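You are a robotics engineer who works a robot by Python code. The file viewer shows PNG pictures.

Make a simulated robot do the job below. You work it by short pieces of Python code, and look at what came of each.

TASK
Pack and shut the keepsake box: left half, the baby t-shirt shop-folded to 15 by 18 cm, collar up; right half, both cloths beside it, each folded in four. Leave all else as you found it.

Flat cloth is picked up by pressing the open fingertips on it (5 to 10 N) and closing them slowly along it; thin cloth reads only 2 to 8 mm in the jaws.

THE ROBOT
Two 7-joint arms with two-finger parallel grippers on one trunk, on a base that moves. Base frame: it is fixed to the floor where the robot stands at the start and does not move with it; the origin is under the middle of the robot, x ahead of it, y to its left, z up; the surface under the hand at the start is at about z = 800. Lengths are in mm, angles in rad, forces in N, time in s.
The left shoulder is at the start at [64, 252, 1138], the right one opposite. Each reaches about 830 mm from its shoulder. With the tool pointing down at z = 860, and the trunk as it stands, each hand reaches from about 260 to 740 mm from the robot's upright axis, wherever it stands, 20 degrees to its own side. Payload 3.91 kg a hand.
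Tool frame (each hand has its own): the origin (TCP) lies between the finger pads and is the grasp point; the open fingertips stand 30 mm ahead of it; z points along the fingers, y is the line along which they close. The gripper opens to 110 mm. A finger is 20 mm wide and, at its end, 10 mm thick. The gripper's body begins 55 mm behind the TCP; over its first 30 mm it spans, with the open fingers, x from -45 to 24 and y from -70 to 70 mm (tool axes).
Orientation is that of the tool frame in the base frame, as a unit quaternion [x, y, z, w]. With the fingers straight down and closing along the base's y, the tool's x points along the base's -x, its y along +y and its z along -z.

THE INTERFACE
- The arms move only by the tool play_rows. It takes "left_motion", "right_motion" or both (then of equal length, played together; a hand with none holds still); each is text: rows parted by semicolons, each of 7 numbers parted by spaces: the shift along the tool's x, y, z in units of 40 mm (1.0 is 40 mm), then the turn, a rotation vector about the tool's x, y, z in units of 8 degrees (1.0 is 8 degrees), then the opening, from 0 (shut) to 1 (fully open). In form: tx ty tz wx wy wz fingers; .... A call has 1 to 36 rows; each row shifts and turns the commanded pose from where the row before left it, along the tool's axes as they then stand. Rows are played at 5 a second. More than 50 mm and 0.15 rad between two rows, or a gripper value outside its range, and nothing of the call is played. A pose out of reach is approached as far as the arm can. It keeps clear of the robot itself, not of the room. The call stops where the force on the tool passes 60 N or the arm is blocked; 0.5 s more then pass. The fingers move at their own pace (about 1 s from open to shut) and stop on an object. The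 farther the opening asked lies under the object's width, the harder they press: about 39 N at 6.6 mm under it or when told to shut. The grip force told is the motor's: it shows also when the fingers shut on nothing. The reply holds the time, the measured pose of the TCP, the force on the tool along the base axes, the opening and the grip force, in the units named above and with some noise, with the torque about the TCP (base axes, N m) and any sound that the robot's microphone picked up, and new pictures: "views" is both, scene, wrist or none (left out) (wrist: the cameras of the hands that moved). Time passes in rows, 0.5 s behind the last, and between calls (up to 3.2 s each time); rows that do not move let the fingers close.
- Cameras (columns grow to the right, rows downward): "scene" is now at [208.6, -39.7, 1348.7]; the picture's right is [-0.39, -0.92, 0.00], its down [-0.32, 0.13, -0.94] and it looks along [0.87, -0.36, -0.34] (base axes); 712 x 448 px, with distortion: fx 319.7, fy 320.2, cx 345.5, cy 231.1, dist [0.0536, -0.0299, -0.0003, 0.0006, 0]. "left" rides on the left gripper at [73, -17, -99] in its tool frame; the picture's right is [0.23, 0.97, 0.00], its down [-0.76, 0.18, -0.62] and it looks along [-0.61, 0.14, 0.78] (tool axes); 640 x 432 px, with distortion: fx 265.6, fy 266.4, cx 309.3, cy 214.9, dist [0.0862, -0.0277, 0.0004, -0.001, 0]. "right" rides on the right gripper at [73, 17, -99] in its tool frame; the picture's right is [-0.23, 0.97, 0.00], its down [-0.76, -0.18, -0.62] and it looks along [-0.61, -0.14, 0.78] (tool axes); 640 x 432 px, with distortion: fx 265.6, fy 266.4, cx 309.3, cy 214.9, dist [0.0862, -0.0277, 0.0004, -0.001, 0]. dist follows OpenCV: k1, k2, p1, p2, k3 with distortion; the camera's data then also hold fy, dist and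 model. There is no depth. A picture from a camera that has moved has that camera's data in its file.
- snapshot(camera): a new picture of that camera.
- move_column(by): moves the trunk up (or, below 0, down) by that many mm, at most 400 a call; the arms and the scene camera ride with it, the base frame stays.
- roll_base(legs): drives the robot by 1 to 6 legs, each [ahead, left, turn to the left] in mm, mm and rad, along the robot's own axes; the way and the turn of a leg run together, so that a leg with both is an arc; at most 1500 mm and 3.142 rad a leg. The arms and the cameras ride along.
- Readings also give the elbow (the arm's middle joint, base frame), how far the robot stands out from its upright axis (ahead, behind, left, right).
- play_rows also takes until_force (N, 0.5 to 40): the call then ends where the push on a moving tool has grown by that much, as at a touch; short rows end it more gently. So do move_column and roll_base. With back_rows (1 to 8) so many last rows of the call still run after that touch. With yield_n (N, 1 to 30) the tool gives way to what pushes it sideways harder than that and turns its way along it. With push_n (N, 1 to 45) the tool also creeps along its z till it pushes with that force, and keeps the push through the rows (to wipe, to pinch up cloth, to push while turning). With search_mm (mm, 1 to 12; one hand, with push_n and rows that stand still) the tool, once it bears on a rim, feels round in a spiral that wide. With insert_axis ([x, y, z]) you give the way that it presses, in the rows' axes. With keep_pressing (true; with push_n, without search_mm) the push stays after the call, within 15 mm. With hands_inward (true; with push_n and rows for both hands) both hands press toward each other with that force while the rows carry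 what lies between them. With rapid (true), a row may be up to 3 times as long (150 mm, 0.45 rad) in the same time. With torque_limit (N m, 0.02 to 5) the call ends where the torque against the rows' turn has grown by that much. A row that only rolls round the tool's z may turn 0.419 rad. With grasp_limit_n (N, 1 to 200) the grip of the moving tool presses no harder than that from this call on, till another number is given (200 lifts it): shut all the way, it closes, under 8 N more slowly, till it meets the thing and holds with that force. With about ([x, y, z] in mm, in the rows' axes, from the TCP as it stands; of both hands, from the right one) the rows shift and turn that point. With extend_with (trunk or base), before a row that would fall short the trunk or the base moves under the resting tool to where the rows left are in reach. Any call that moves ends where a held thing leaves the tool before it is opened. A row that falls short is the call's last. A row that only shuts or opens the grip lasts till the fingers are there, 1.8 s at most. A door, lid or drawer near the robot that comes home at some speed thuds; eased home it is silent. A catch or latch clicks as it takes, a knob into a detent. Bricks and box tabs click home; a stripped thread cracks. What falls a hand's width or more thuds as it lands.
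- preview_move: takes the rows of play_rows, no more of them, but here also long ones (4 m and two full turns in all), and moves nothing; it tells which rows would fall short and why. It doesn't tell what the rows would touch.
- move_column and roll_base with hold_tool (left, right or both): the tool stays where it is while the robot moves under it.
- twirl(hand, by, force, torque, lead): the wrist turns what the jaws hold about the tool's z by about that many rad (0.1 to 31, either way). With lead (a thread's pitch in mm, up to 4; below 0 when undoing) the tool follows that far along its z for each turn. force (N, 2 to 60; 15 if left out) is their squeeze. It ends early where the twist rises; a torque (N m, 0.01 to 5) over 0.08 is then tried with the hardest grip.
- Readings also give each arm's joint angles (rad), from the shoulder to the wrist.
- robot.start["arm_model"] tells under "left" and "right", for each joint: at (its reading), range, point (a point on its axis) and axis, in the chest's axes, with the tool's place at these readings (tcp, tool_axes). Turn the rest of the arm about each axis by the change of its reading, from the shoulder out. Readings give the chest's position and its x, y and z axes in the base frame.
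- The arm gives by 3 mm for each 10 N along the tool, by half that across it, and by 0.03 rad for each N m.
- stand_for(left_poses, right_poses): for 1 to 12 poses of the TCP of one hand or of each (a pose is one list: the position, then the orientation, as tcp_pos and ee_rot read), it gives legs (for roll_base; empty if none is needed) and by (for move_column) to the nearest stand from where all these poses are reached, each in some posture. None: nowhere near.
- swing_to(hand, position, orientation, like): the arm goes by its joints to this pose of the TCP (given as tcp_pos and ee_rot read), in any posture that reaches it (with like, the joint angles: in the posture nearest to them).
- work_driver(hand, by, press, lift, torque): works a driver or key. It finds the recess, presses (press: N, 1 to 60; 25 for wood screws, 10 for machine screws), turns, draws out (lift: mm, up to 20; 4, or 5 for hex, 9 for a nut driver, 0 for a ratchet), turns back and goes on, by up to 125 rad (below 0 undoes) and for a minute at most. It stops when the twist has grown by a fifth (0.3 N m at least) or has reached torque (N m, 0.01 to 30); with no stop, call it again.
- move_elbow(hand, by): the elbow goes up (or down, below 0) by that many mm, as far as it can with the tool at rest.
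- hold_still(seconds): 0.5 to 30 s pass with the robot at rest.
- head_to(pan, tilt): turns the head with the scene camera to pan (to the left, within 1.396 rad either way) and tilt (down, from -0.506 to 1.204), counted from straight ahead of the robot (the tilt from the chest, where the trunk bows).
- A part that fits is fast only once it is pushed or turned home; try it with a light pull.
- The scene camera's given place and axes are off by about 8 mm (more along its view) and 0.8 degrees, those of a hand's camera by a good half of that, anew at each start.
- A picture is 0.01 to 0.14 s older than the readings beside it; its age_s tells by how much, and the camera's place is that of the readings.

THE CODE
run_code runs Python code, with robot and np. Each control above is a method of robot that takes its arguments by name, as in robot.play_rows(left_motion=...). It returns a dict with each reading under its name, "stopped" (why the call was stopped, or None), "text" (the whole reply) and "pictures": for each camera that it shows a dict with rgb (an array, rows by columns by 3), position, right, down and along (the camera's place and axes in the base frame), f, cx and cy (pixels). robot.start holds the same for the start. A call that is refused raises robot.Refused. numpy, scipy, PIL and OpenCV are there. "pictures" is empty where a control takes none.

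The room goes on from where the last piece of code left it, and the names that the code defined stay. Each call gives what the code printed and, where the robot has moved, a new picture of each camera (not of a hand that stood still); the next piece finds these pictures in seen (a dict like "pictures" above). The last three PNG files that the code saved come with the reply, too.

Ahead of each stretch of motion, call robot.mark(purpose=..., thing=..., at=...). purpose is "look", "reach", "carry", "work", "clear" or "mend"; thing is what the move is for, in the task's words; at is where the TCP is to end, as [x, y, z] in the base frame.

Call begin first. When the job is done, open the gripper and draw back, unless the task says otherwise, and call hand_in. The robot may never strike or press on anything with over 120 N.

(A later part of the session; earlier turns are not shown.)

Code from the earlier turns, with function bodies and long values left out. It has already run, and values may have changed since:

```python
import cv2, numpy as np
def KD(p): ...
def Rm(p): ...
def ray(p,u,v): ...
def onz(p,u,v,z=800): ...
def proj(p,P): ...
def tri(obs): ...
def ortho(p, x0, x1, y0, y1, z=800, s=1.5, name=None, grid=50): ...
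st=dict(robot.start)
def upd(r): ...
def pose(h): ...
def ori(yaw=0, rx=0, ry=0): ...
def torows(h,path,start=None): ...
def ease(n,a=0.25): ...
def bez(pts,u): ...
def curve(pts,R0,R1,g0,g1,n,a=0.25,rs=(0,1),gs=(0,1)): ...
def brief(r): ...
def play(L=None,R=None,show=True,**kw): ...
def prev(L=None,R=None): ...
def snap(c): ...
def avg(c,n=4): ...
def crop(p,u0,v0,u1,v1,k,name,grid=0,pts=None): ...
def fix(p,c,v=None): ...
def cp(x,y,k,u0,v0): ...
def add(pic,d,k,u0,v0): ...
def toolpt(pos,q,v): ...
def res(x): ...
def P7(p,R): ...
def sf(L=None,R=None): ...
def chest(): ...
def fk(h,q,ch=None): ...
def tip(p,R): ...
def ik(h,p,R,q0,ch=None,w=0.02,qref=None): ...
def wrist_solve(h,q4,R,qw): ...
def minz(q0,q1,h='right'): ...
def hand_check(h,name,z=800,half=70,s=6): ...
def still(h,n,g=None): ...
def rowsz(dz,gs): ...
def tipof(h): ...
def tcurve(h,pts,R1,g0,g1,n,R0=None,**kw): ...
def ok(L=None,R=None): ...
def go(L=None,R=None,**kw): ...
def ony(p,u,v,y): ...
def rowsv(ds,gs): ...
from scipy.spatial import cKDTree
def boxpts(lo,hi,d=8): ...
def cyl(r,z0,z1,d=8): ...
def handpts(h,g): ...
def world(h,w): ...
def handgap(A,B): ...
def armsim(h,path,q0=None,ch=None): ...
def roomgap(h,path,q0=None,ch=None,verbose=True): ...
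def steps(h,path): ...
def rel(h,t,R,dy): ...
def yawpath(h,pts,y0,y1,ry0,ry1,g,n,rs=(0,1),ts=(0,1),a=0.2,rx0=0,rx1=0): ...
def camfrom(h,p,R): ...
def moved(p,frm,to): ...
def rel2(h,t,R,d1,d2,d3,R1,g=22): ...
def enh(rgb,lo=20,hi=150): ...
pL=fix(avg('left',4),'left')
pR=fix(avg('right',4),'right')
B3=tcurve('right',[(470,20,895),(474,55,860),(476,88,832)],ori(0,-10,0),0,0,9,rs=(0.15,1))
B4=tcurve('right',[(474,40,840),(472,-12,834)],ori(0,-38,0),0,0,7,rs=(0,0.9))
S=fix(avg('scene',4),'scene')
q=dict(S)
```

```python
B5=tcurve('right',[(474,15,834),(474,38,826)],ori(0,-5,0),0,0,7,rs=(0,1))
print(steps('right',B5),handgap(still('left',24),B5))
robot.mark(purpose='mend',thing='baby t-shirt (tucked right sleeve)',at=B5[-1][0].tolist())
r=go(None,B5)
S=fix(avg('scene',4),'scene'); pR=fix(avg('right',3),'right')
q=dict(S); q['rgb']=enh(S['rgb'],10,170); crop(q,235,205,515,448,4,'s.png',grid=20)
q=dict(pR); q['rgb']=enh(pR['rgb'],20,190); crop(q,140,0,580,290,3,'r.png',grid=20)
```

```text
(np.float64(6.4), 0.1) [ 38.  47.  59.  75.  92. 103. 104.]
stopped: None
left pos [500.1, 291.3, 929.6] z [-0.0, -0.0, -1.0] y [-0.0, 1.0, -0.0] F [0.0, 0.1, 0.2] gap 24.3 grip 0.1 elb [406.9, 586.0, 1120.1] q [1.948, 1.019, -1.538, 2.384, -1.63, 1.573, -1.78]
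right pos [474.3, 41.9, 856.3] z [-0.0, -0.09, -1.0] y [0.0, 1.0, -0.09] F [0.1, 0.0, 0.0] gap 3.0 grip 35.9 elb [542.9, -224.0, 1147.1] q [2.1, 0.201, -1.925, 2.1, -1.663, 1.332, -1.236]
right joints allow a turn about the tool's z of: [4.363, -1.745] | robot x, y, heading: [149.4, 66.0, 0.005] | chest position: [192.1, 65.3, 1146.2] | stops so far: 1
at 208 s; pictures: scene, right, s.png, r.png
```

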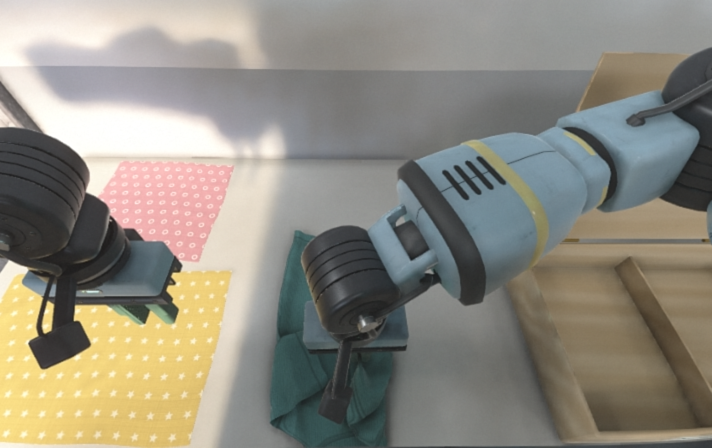

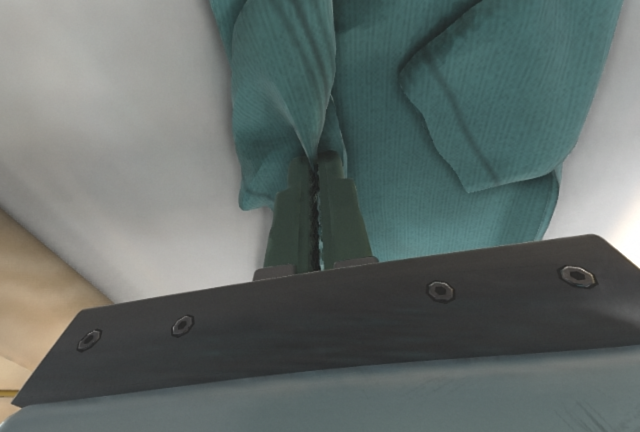

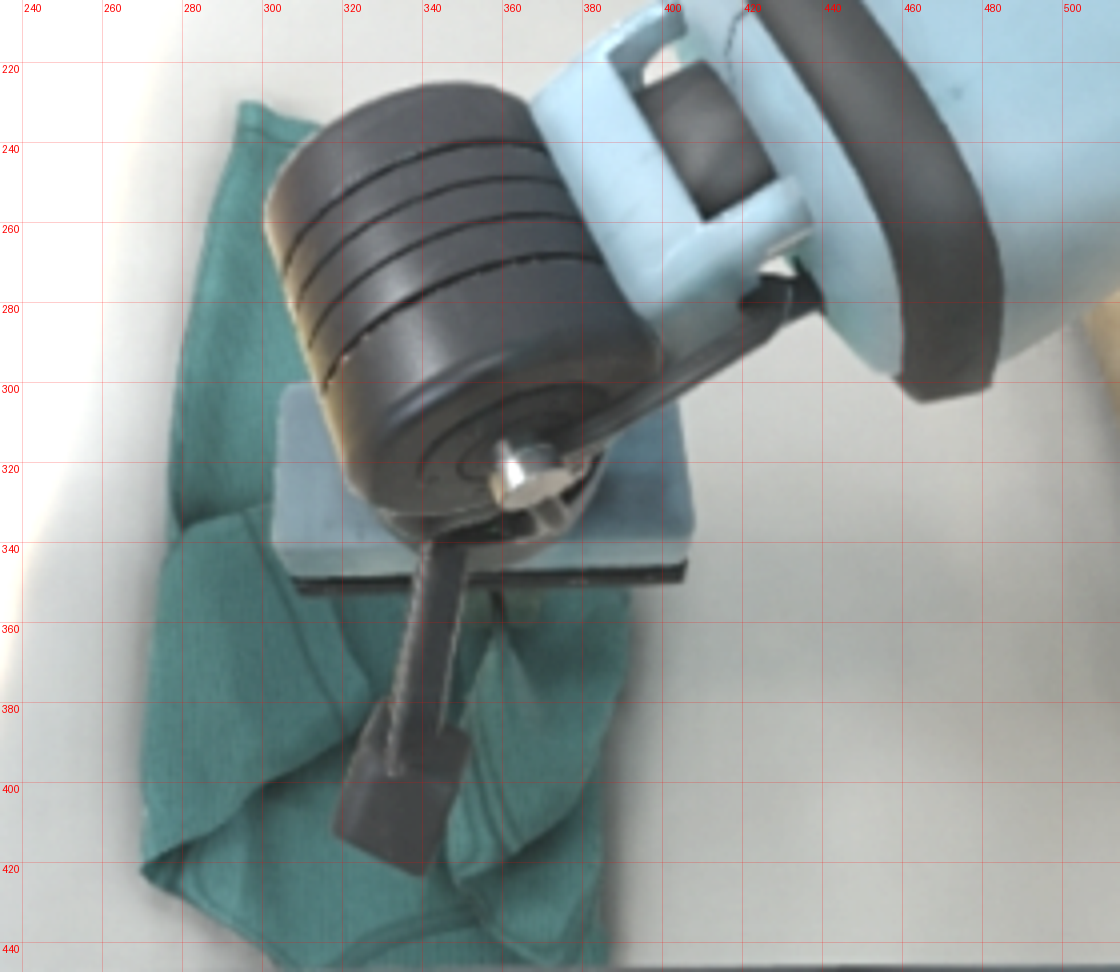

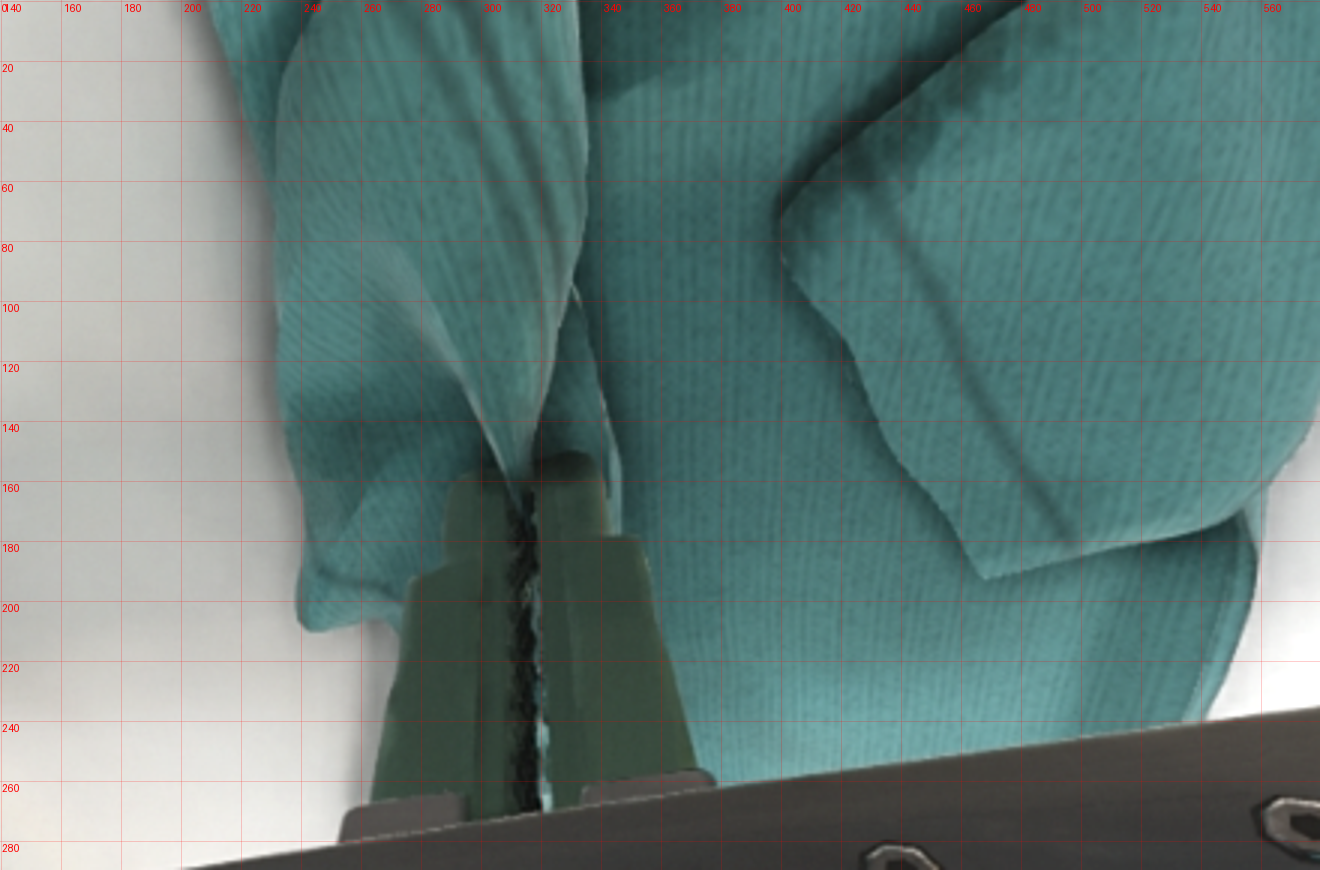

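```python
print('near corner',tri([(S,327,379),(pR,399,76)]))
print('far corner',tri([(S,305,330),(pR,468,192)]),tri([(S,297,331),(pR,497,183)]))
print('armpit',tri([(S,280,336),(pR,552,171)]))
pL=fix(avg('left',3),'left')
ortho(S,340,740,-120,280,z=810,s=2.5,name='o.png')
Rs=ori(0,-22,0); Rr2=ori(0,22,0)
A=tcurve('left',[(490,200,900),(478,116,880),(478,114,810)],Rs,24,0,9)
B=tcurve('right',[(474,36,828)],Rr2,0,0,9,rs=(0,0.7))
print(steps('left',A),steps('right',B),handgap(A,B)); roomgap('left',A); roomgap('right',B); print(ok(A,B))
```

```text
near corner (array([447.13,  83.23, 799.  ]), [1.6323348716399497, 1.632334871640019])
far corner (array([514.21, 118.44, 808.89]), [1.1470889103955557, 1.1470889103955093]) (array([511.52, 131.26, 809.09]), [2.5546469487893275, 2.5546469487892782])
armpit (array([504.2 , 153.91, 812.85]), [0.715859757521531, 0.7158597575214678])
(np.float64(29.4), 0.052) (np.float64(3.2), 0.092) [98. 88. 76. 64. 52. 39. 18. 13. 19.]
left hand-lid 322 hand-box 302 arm-lid 404 arm-box 388 lowest 806 ikerr 0.0 q end [ 1.65  0.68 -1.61  2.29 -2.01  1.17 -1.52] elbow [ 464.  504. 1030.]
right hand-lid 188 hand-box 149 arm-lid 96 arm-box 136 lowest 824 ikerr 0.0 q end [ 1.98  0.58 -1.91  2.3  -1.94  0.96 -1.33] elbow [ 506. -343. 1112.]
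True
at 208 s; pictures: scene, o.png
```

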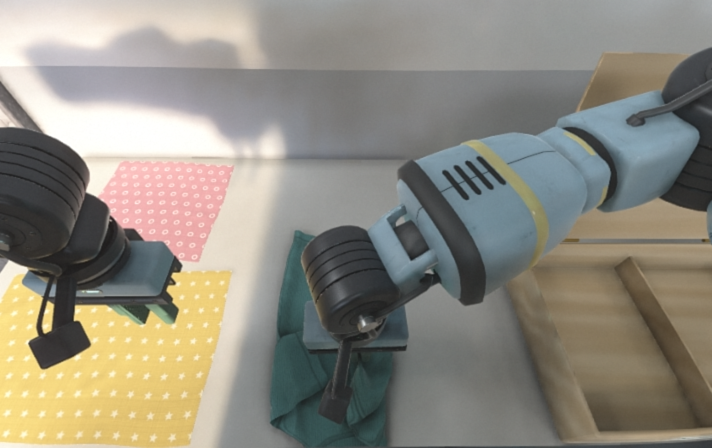

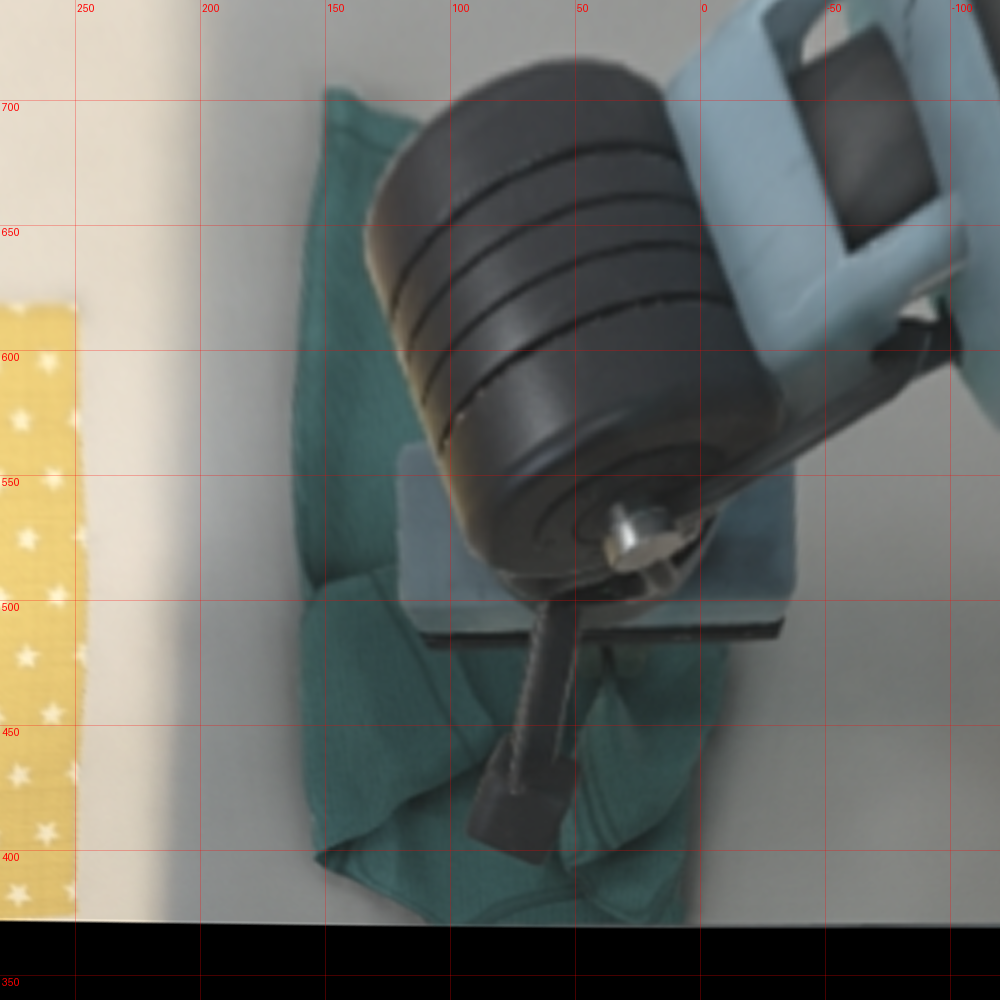

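```python
Rs=ori(0,-24,0); Rr2=ori(0,25,0)
A=tcurve('left',[(485,200,900),(460,112,880),(460,108,809.5)],Rs,24,0,9)
B=tcurve('right',[(474,36,828)],Rr2,0,0,9,rs=(0,0.7))
A2=tcurve('left',[(460,108,809.5),(460,165,808),(460,222,808)],ori(0,-5,0),0,0,9,R0=Rs)
A3=tcurve('left',[(460,222,808),(462,232,820),(464,225,850)],ori(0,-5,0),0,26,4,R0=ori(0,-5,0))
A=A+A2+A3; B=B+[B[-1]]*(len(A)-len(B))
print(steps('left',A),steps('right',B),handgap(A,B))
robot.mark(purpose='mend',thing='baby t-shirt (left sleeve)',at=A[-1][0].tolist())
r=go(A,B)
S=fix(avg('scene',4),'scene')
q=dict(S); q['rgb']=enh(S['rgb'],10,200); crop(q,175,205,455,448,4,'s.png',grid=20)
```

```text
(np.float64(30.3), 0.057) (np.float64(3.5), 0.103) [ 98.  89.  78.  68.  57.  44.  23.  16.  22.  26.  34.  44.  55.  65.  76.  87.  95.  99. 102. 103. 101.  99.]
stopped: None
left pos [463.3, 227.2, 879.3] z [0.0, -0.09, -1.0] y [0.0, 1.0, -0.09] F [-0.2, -0.2, -0.4] gap 25.9 grip 0.0 elb [440.9, 551.0, 1084.1] q [1.82, 0.862, -1.618, 2.454, -1.831, 1.459, -1.546]
right pos [474.2, 23.0, 854.8] z [-0.0, 0.42, -0.91] y [0.0, 0.91, 0.42] F [-0.3, 0.0, -0.3] gap 3.0 grip 35.1 elb [497.9, -355.0, 1104.9] q [1.96, 0.618, -1.897, 2.314, -1.967, 0.918, -1.353]
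left joints allow a turn about the tool's z of: [1.396, -4.712] | right joints allow a turn about the tool's z of: [5.061, -2.443] | robot x, y, heading: [149.4, 66.0, 0.005] | chest position: [192.2, 65.2, 1145.7] | stops so far: 1
at 213 s; pictures: scene, right, left, s.png
```

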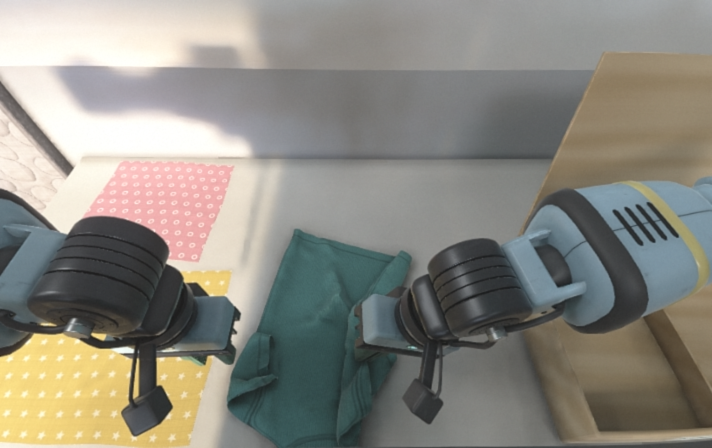

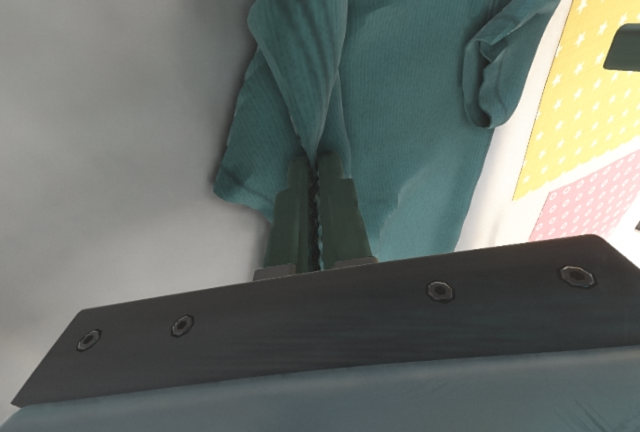

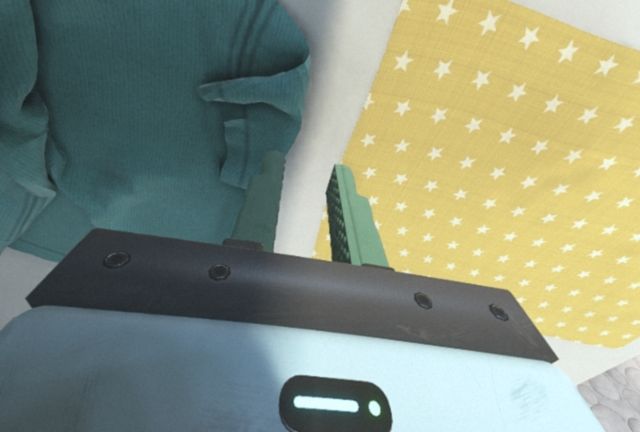

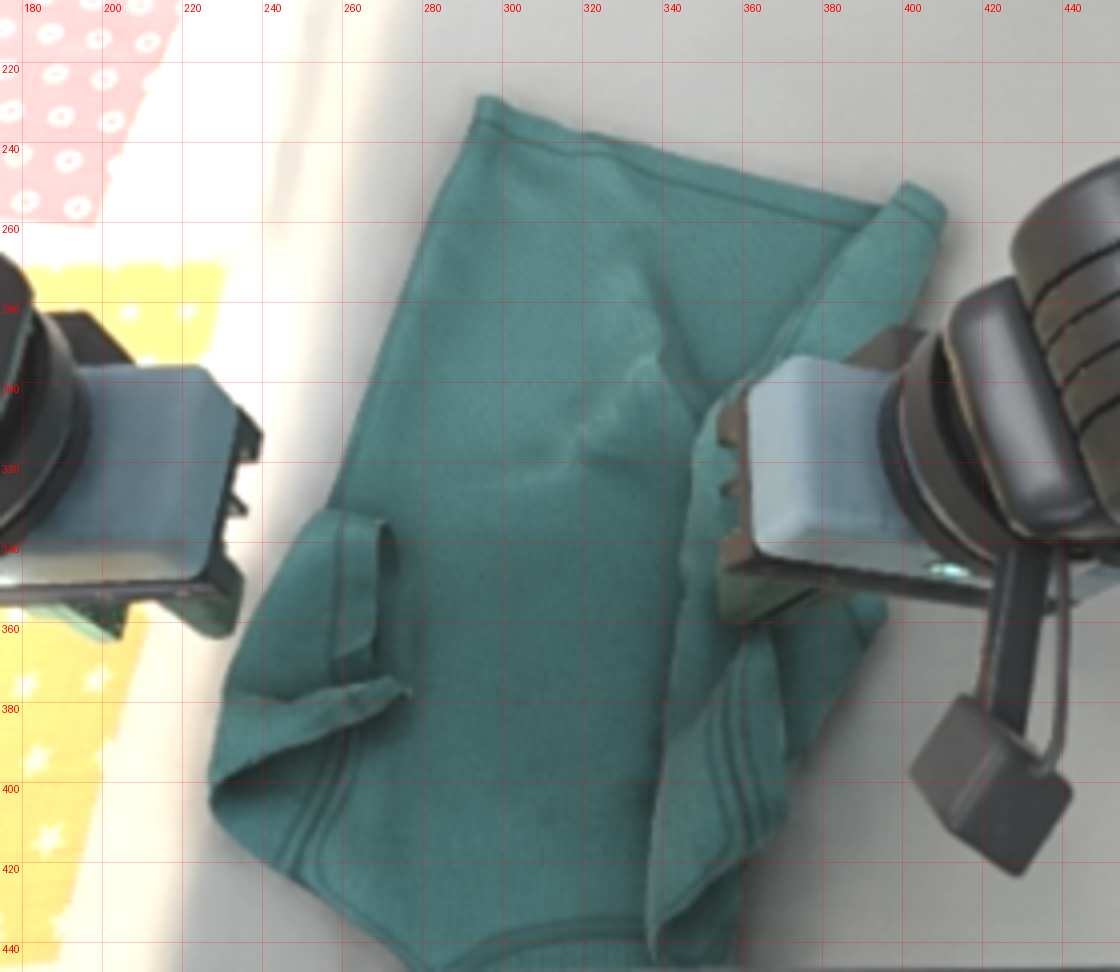

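```python
pR=fix(avg('right',3),'right'); pL=fix(avg('left',3),'left')
q=dict(pR); q['rgb']=enh(pR['rgb'],10,170); ortho(q,380,560,-70,110,z=805,s=5,name='r.png',grid=20)
q=dict(pL); q['rgb']=enh(pL['rgb'],10,170); crop(q,150,0,370,230,4,'l.png',grid=20)
print('R cuff corner',tri([(S,396,359),(pR,213,190)]))
print('L cuff near corner',tri([(S,277,378),(pL,198,92),(pR,464,43)]))
print('L cuff far corner',tri([(S,271,335),(pL,221,180)]))
print('L cuff mid',tri([(S,268,366),(pL,224,122)]))
```

```text
R cuff corner (array([474.36, -16.94, 802.34]), [0.4120330530099887, 0.41203305301002424])
L cuff near corner (array([449.25, 150.03, 807.3 ]), [1.7146135606182953, 1.1147581180272665, 0.975840425041135])
L cuff far corner (array([505.22, 166.18, 815.11]), [0.5236791589658907, 0.5236791589659847])
L cuff mid (array([463.62, 165.74, 809.54]), [0.47704000087317544, 0.47704000087307774])
at 213 s; pictures: r.png, l.png
```

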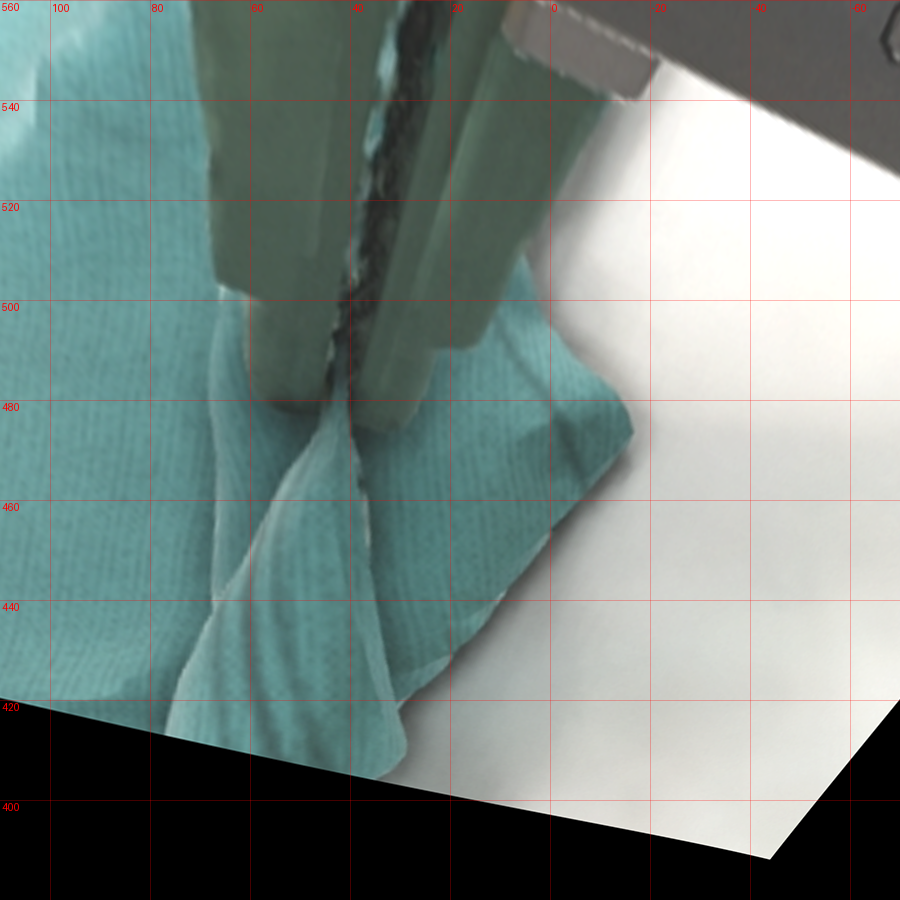

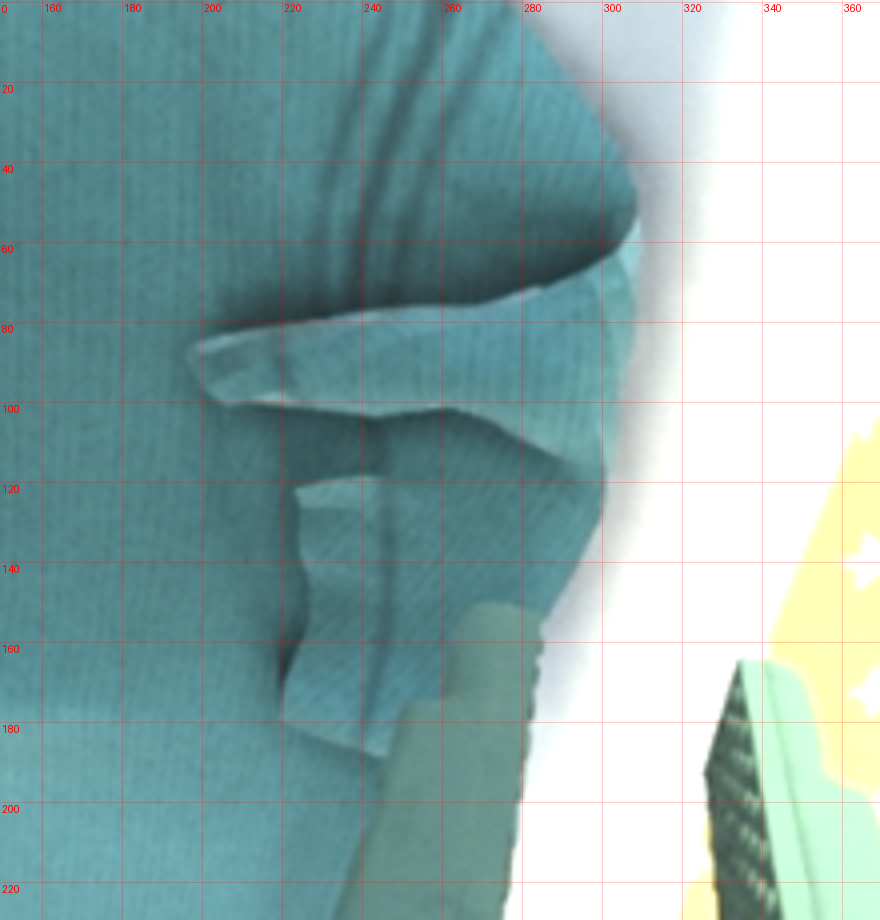

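```python
t,Rr=tipof('right')
B=[(tip(t,Rr),Rr,g) for g in (10,18,22)]
Rg=ori(0,10,0)
B+=tcurve('right',[(474,28,865),(472,0,865),(472,0,828)],Rg,22,22,7)
print(steps('right',B),handgap(still('left',len(B)),B))
robot.mark(purpose='reach',thing='baby t-shirt (right cuff)',at=tip((472,0,803),Rg).tolist())
r=go(None,B)
pR=hand_check('right','r.png',z=803,half=70,s=6)
S=fix(avg('scene',3),'scene')
```

```text
(np.float64(12.1), 0.046) [ 99.  99.  99.  98.  98. 102. 110. 112. 110. 109.]
stopped: None
left pos [463.2, 227.0, 879.4] z [0.0, -0.09, -1.0] y [0.0, 1.0, -0.09] F [-0.2, -0.2, -0.3] gap 25.9 grip 0.0 elb [441.9, 551.2, 1083.0] q [1.824, 0.862, -1.616, 2.457, -1.826, 1.463, -1.545]
right pos [471.7, -5.1, 857.1] z [-0.0, 0.18, -0.98] y [-0.0, 0.98, 0.18] F [0.4, 0.4, 0.1] gap 22.1 grip 0.2 elb [512.9, -331.1, 1133.9] q [2.07, 0.538, -1.937, 2.314, -1.841, 1.124, -1.319]
right joints allow a turn about the tool's z of: [4.712, -1.745] | robot x, y, heading: [149.4, 66.0, 0.005] | chest position: [192.6, 64.9, 1144.4] | stops so far: 1
at 216 s; pictures: scene, right, r.png
```

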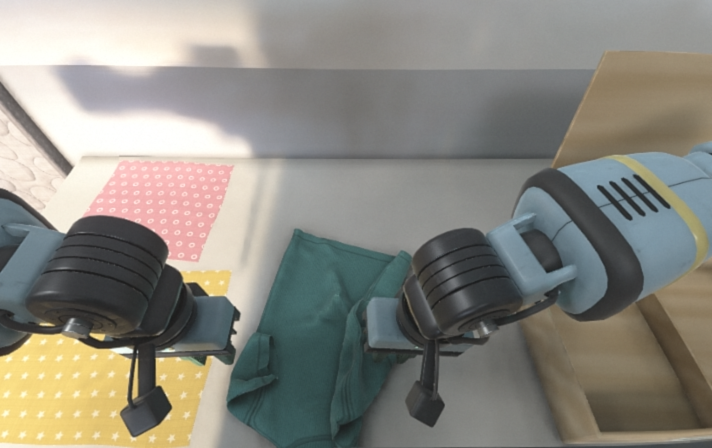

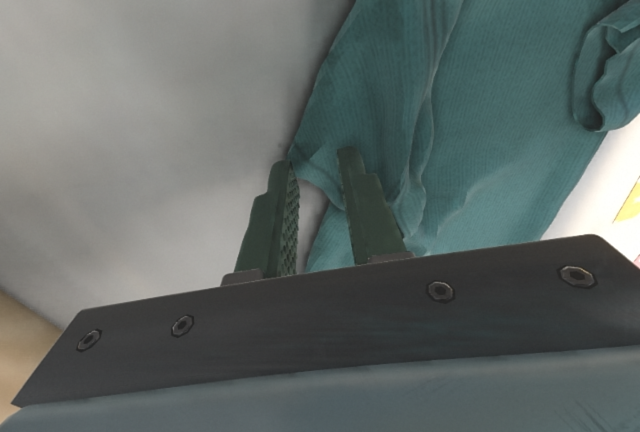

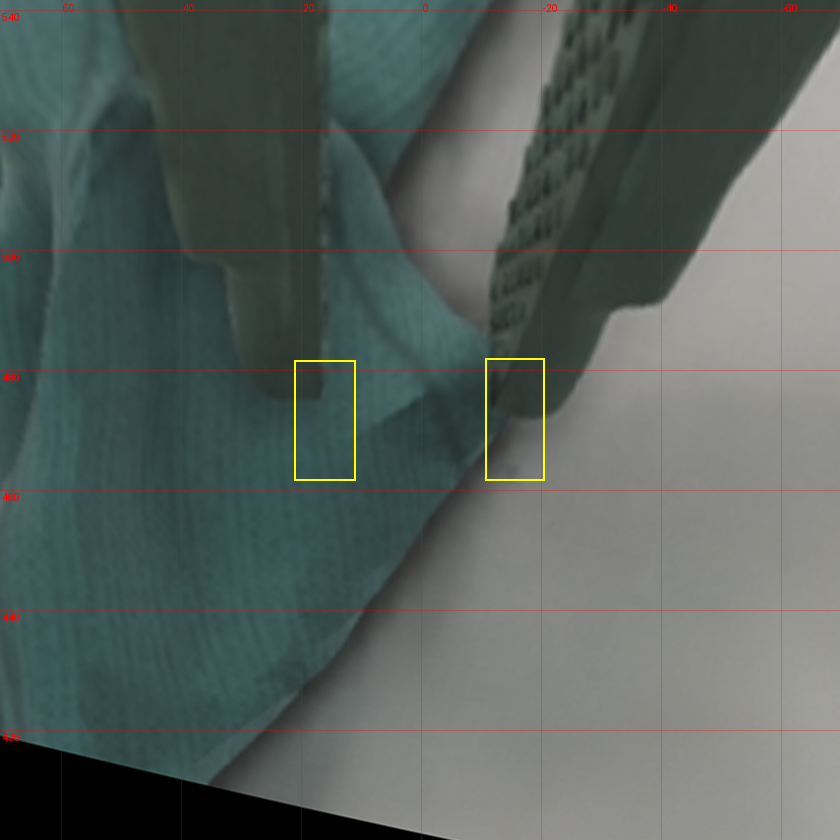

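```python
Rg=ori(0,2,0)
B=tcurve('right',[(474,-1,811)],Rg,22,22,3)
r=go(None,B,show=False)
r=upd(robot.play_rows(right_motion=rowsz([3,2],[22]*4),push_n=7)); print(st['right_tcp_pos'],st['right_ft_force'])
r=upd(robot.play_rows(right_motion=rowsz([],[17,12,7,0,0]),push_n=7)); brief(r)
```

```text
[474.4, -1.6, 831.3] [-0.4, -1.1, 8.4]
stopped: None
left pos [462.9, 227.1, 879.5] z [0.0, -0.09, -1.0] y [0.0, 1.0, -0.09] F [-0.1, -0.2, -0.4] gap 25.9 grip 0.0 elb [441.9, 551.2, 1083.0] q [1.824, 0.862, -1.616, 2.457, -1.826, 1.461, -1.545]
right pos [474.5, -0.8, 831.4] z [0.0, 0.03, -1.0] y [0.0, 1.0, 0.03] F [-0.6, 0.8, 7.7] gap 2.2 grip 39.3 elb [527.8, -292.9, 1124.9] q [2.046, 0.412, -1.977, 2.224, -1.831, 1.215, -1.283]
right joints allow a turn about the tool's z of: [4.538, -1.745] | robot x, y, heading: [149.4, 66.0, 0.005] | chest position: [192.2, 65.1, 1144.4] | stops so far: 1
at 220 s; pictures: scene, right
```

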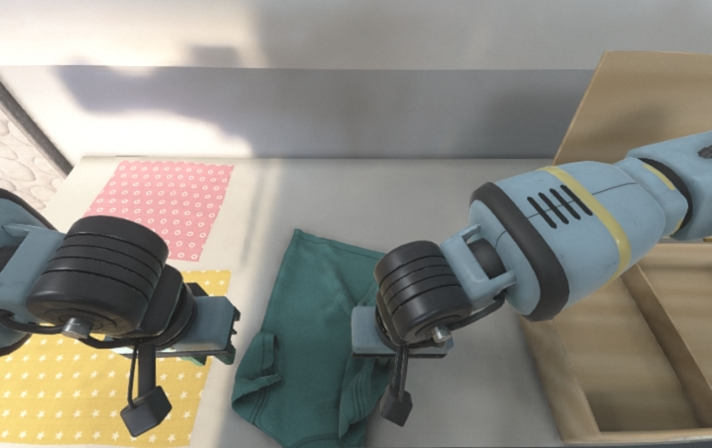

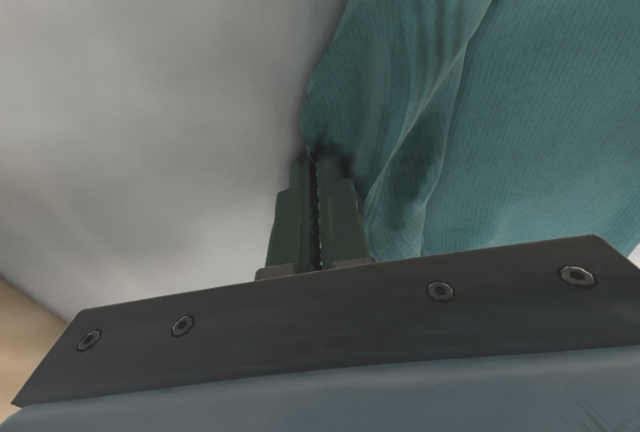

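```python
B=tcurve('right',[(474,-15,850),(466,-100,850),(458,-168,822)],ori(0,-8,0),0,0,10)
print(steps('right',B)); roomgap('right',B)
robot.mark(purpose='mend',thing='baby t-shirt (right sleeve)',at=B[-1][0].tolist())
r=go(None,B)
S=fix(avg('scene',4),'scene'); ortho(S,340,760,-220,290,z=805,s=2,name='o.png')
```

```text
(np.float64(22.2), 0.021)
right hand-lid 140 hand-box 35 arm-lid 107 arm-box 136 lowest 810 ikerr 0.0 q end [ 2.2   0.87 -2.15  2.47 -1.86  1.35 -1.51] elbow [ 447. -423. 1157.]
stopped: None
left pos [463.2, 227.1, 879.4] z [0.0, -0.09, -1.0] y [0.0, 1.0, -0.09] F [-0.2, -0.4, -0.1] gap 25.9 grip 0.1 elb [441.1, 551.1, 1082.9] q [1.824, 0.862, -1.616, 2.456, -1.827, 1.461, -1.545]
right pos [457.2, -164.9, 849.4] z [0.0, -0.14, -0.99] y [-0.0, 0.99, -0.14] F [0.1, 0.4, -0.1] gap 2.2 grip 38.8 elb [446.1, -424.0, 1153.9] q [2.189, 0.871, -2.149, 2.471, -1.878, 1.353, -1.51]
right joints allow a turn about the tool's z of: [4.538, -1.571] | robot x, y, heading: [149.4, 66.0, 0.005] | chest position: [192.5, 65.0, 1144.6] | stops so far: 1
at 222 s; pictures: scene, right, o.png
```

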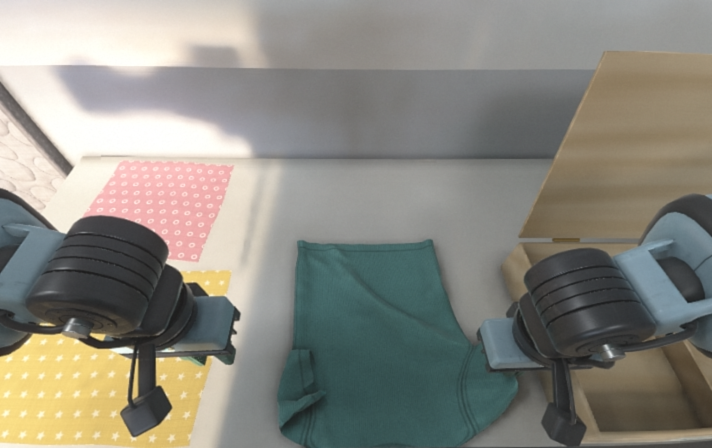

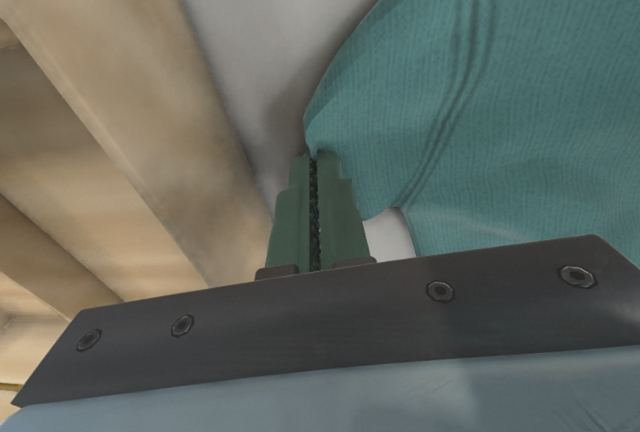

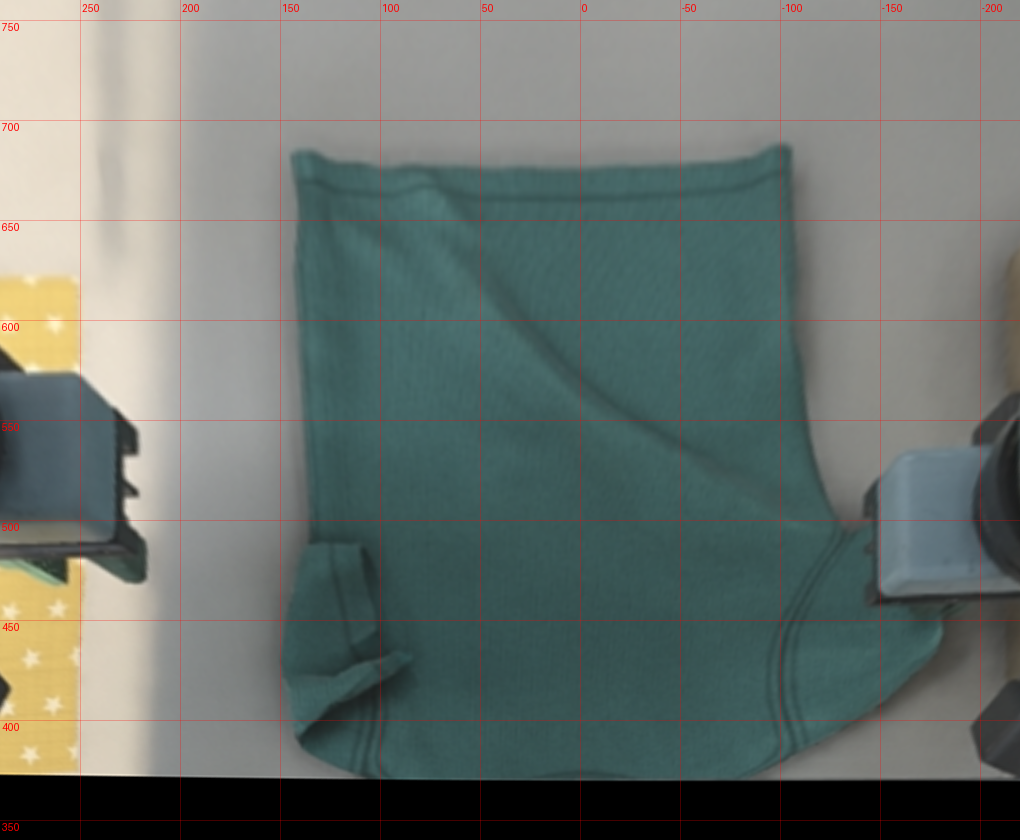

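```python
Rs=ori(0,8,0)
A=tcurve('left',[(458,140,865),(455,82,850),(455,84,808)],Rs,26,0,8)
A2=tcurve('left',[(455,84,808),(455,150,806),(452,212,805.5)],ori(0,3,0),0,0,9,R0=Rs)
A3=tcurve('left',[(452,212,805.5),(452,222,818),(450,210,850)],ori(0,0,0),0,22,4,R0=ori(0,3,0))
A=A+A2+A3
print(steps('left',A),handgap(A,still('right',len(A))))
robot.mark(purpose='mend',thing='baby t-shirt (left sleeve)',at=A[-1][0].tolist())
r=go(A,None)
S=fix(avg('scene',4),'scene'); ortho(S,340,760,-220,290,z=805,s=2,name='o.png')
pL=hand_check('left','l.png',z=803,half=80,s=5)
```

```text
(np.float64(26.5), 0.035) [230. 207. 179. 150. 121.  94.  78.  76.  84.  98. 117. 136. 155. 174. 193. 207. 215. 220. 223. 222. 220.]
stopped: None
left pos [449.8, 210.4, 879.6] z [0.0, 0.01, -1.0] y [0.01, 1.0, 0.01] F [-0.1, 0.1, -0.1] gap 21.9 grip 0.1 elb [474.0, 516.0, 1089.0] q [1.881, 0.721, -1.676, 2.461, -1.812, 1.541, -1.401]
right pos [457.0, -164.6, 849.3] z [0.0, -0.14, -0.99] y [-0.0, 0.99, -0.14] F [0.0, 0.0, 0.0] gap 2.2 grip 39.2 elb [447.2, -424.1, 1153.9] q [2.19, 0.869, -2.147, 2.473, -1.876, 1.353, -1.508]
left joints allow a turn about the tool's z of: [1.571, -4.538] | robot x, y, heading: [149.4, 66.0, 0.005] | chest position: [192.8, 65.3, 1143.8] | stops so far: 1
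at 227 s; pictures: scene, left, o.png, l.png
```

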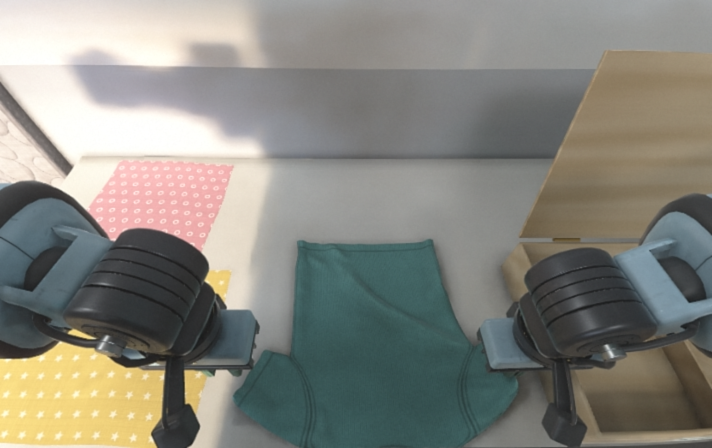

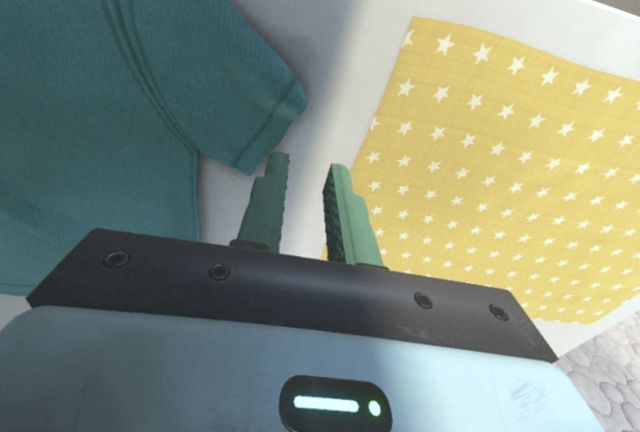

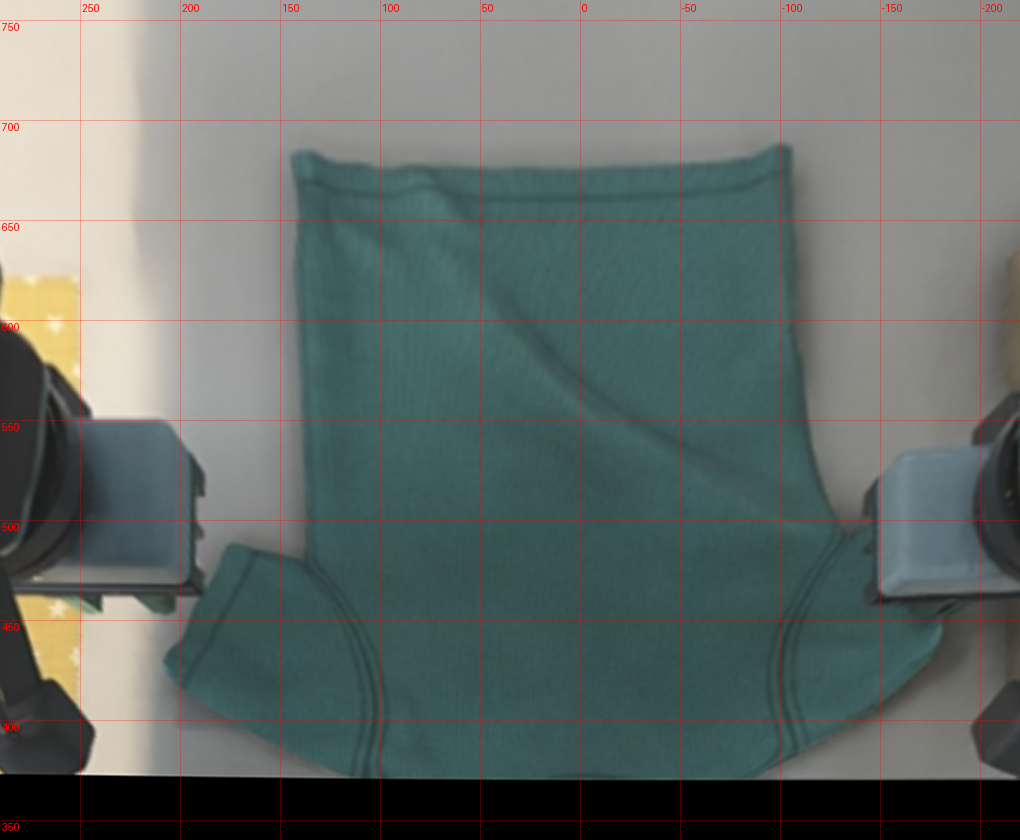

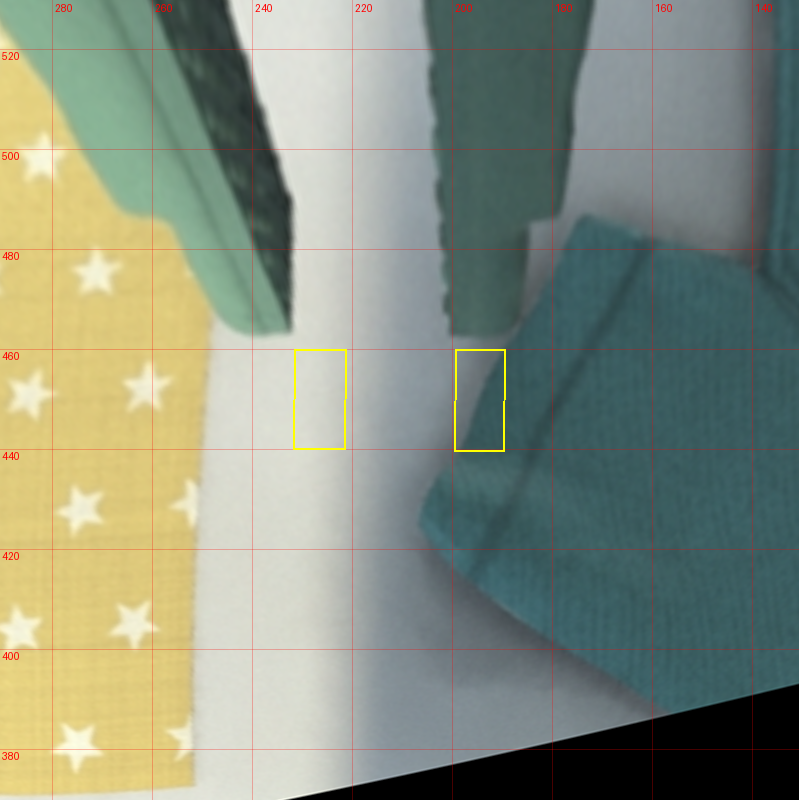

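```python
def armgap(A,B):
    sa=armsim('left',A); sb=armsim('right',B); out=[]
    ts=np.linspace(0,1,12); rad=np.interp(ts,[0,.15,.25,.5,.65,1],[50,50,64,62,45,62])
    for a,b,wa,wb in zip(sa,sb,A,B):
        Fa=np.array([a[2][5]+(a[2][3]-a[2][5])*t for t in ts]); Fb=np.array([b[2][5]+(b[2][3]-b[2][5])*t for t in ts])
        d=(np.linalg.norm(Fa[:,None]-Fb[None],axis=2)-rad[:,None]-rad[None]).min()
        d=min(d,(cKDTree(world('right',wb)).query(Fa)[0]-rad).min(),(cKDTree(world('left',wa)).query(Fb)[0]-rad).min())
        out.append(round(d))
    return out
Rg=ori(2,-8,-8)
A=tcurve('left',[(520,150,890),(664,-96,900),(664,-96,835)],Rg,22,22,12)
Bs=still('right',len(A))
print(steps('left',A),handgap(A,Bs),armgap(A,Bs)); roomgap('left',A); print(ok(A,None))
A2=tcurve('left',[(664,-96,835),(664,-96,802)],Rg,22,22,2,R0=Rg); print(ok(A+A2,None))
```

```text
(np.float64(40.0), 0.021) [210. 194. 168. 138. 108.  83.  72.  54.  38.  36.  40.  35.] [222, 205, 179, 151, 126, 105, 81, 57, 43, 45, 55, 65]
left hand-lid 64 hand-box 83 arm-lid 109 arm-box 185 lowest 831 ikerr 0.0 q end [ 1.87 -0.2  -1.6   1.1  -1.82  1.32 -1.8 ] elbow [ 525.  222. 1079.]
True
True
at 227 s; pictures: scene
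```

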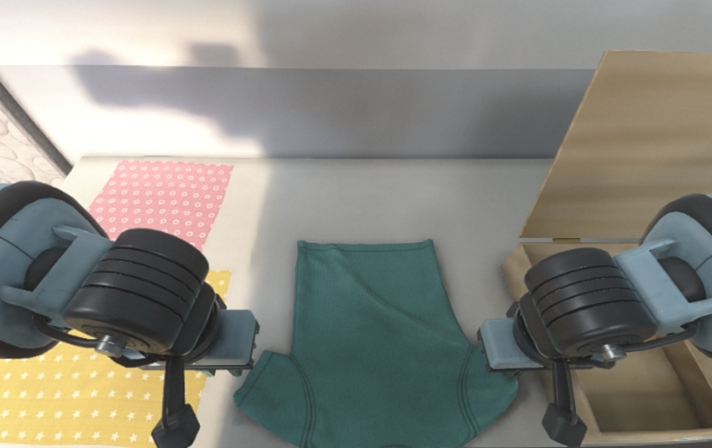

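```python
def foldpaths(hem0,hem1,hemh,Rh0,Rh1,cuf0,cuf1,cufh,Rc0,Rc1,n,hh,hc):
    hem0,hem1,cuf0,cuf1=map(lambda v:np.array(v,float),(hem0,hem1,cuf0,cuf1))
    def arc(p0,p1,h):
        zc=(8*(800+h)-p0[2]-p1[2])/6
        a=p0+(p1-p0)*0.08; b=p0+(p1-p0)*0.85; a[2]=b[2]=zc
        return [p0,a,b,p1]
    H=tcurve(hh,arc(hem0,hem1,hemh),Rh1,0,0,n,R0=Rh0); C=tcurve(hc,arc(cuf0,cuf1,cufh),Rc1,0,0,n,R0=Rc0)
    return H,C
tr,Rr=tipof('right')
for ryc,rxc in [(0,-20),(-10,-20),(-12,-12)]:
    H,C=foldpaths((664,-96,803),(662,-36,820),36,ori(2,-8,-3),ori(2,-25,-3),tr,(447,10,828),80,Rr,ori(3,rxc,ryc),12,'left','right')
    AA=A+H; BB=still('right',len(A))+C
    print(ryc,rxc,handgap(H,C),armgap(AA,BB)[len(A):],ok(AA,BB))
```

```text
0 -20 [45. 46. 46. 48. 49. 49. 50. 51. 51. 51. 51. 51.] [91, 96, 91, 85, 81, 79, 77, 72, 68, 65, 62, 60] True
-10 -20 [46. 47. 50. 52. 54. 56. 59. 61. 64. 67. 69. 71.] [92, 98, 94, 90, 87, 87, 88, 89, 91, 89, 85, 83] True
PREVIEW: right hand would fall short: row 16 (row 16: joint 4 at its end (1 is at the shoulder); short by 12.0 mm and 0.017 rad; another posture of the arm reaches the last pose; with extend_with the robot looks for a place from which the rows are in reach)
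-12 -12 [46. 48. 50. 53. 55. 58. 61. 64. 67. 70. 73. 75.] [93, 99, 95, 92, 91, 90, 92, 94, 96, 99, 102, 105] False
at 227 s; pictures: scene
```

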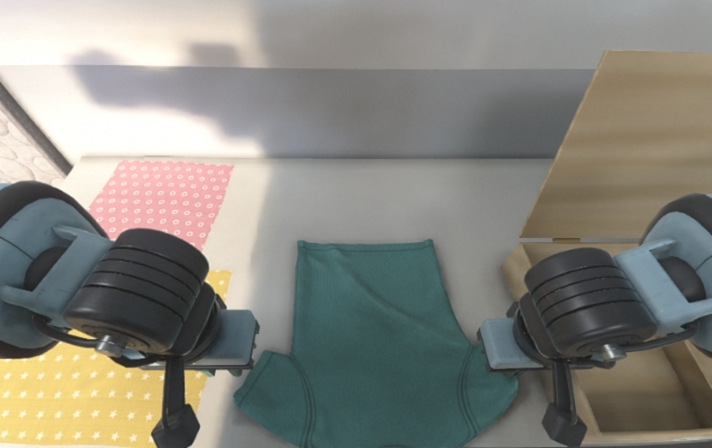

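```python
Rg=ori(2,-5,-4)
A=tcurve('left',[(520,150,890),(664,-96,900),(664,-96,838)],Rg,22,22,12)
robot.mark(purpose='reach',thing='baby t-shirt (right hem corner)',at=tip((664,-96,802),Rg).tolist())
r=go(A,None)
pL=hand_check('left','l.png',z=805,half=70,s=6)
q=dict(pL); q['rgb']=enh(pL['rgb'],10,190); crop(q,180,0,480,260,3,'l2.png',grid=20)
```

```text
stopped: None
left pos [663.8, -92.8, 868.1] z [0.06, -0.09, -0.99] y [-0.03, 1.0, -0.09] F [-0.4, -0.3, -0.4] gap 21.9 grip 0.1 elb [518.0, 201.0, 1084.1] q [1.878, -0.269, -1.592, 0.949, -1.74, 1.391, -1.883]
right pos [457.0, -164.5, 849.4] z [0.0, -0.14, -0.99] y [-0.0, 0.99, -0.14] F [-0.1, 0.4, -0.1] gap 2.2 grip 38.9 elb [447.2, -424.1, 1153.9] q [2.19, 0.869, -2.147, 2.473, -1.876, 1.353, -1.508]
left joints allow a turn about the tool's z of: [1.047, -4.887] | robot x, y, heading: [149.4, 66.0, 0.005] | chest position: [192.8, 65.4, 1143.9] | stops so far: 1
at 230 s; pictures: scene, left, l.png, l2.png
```

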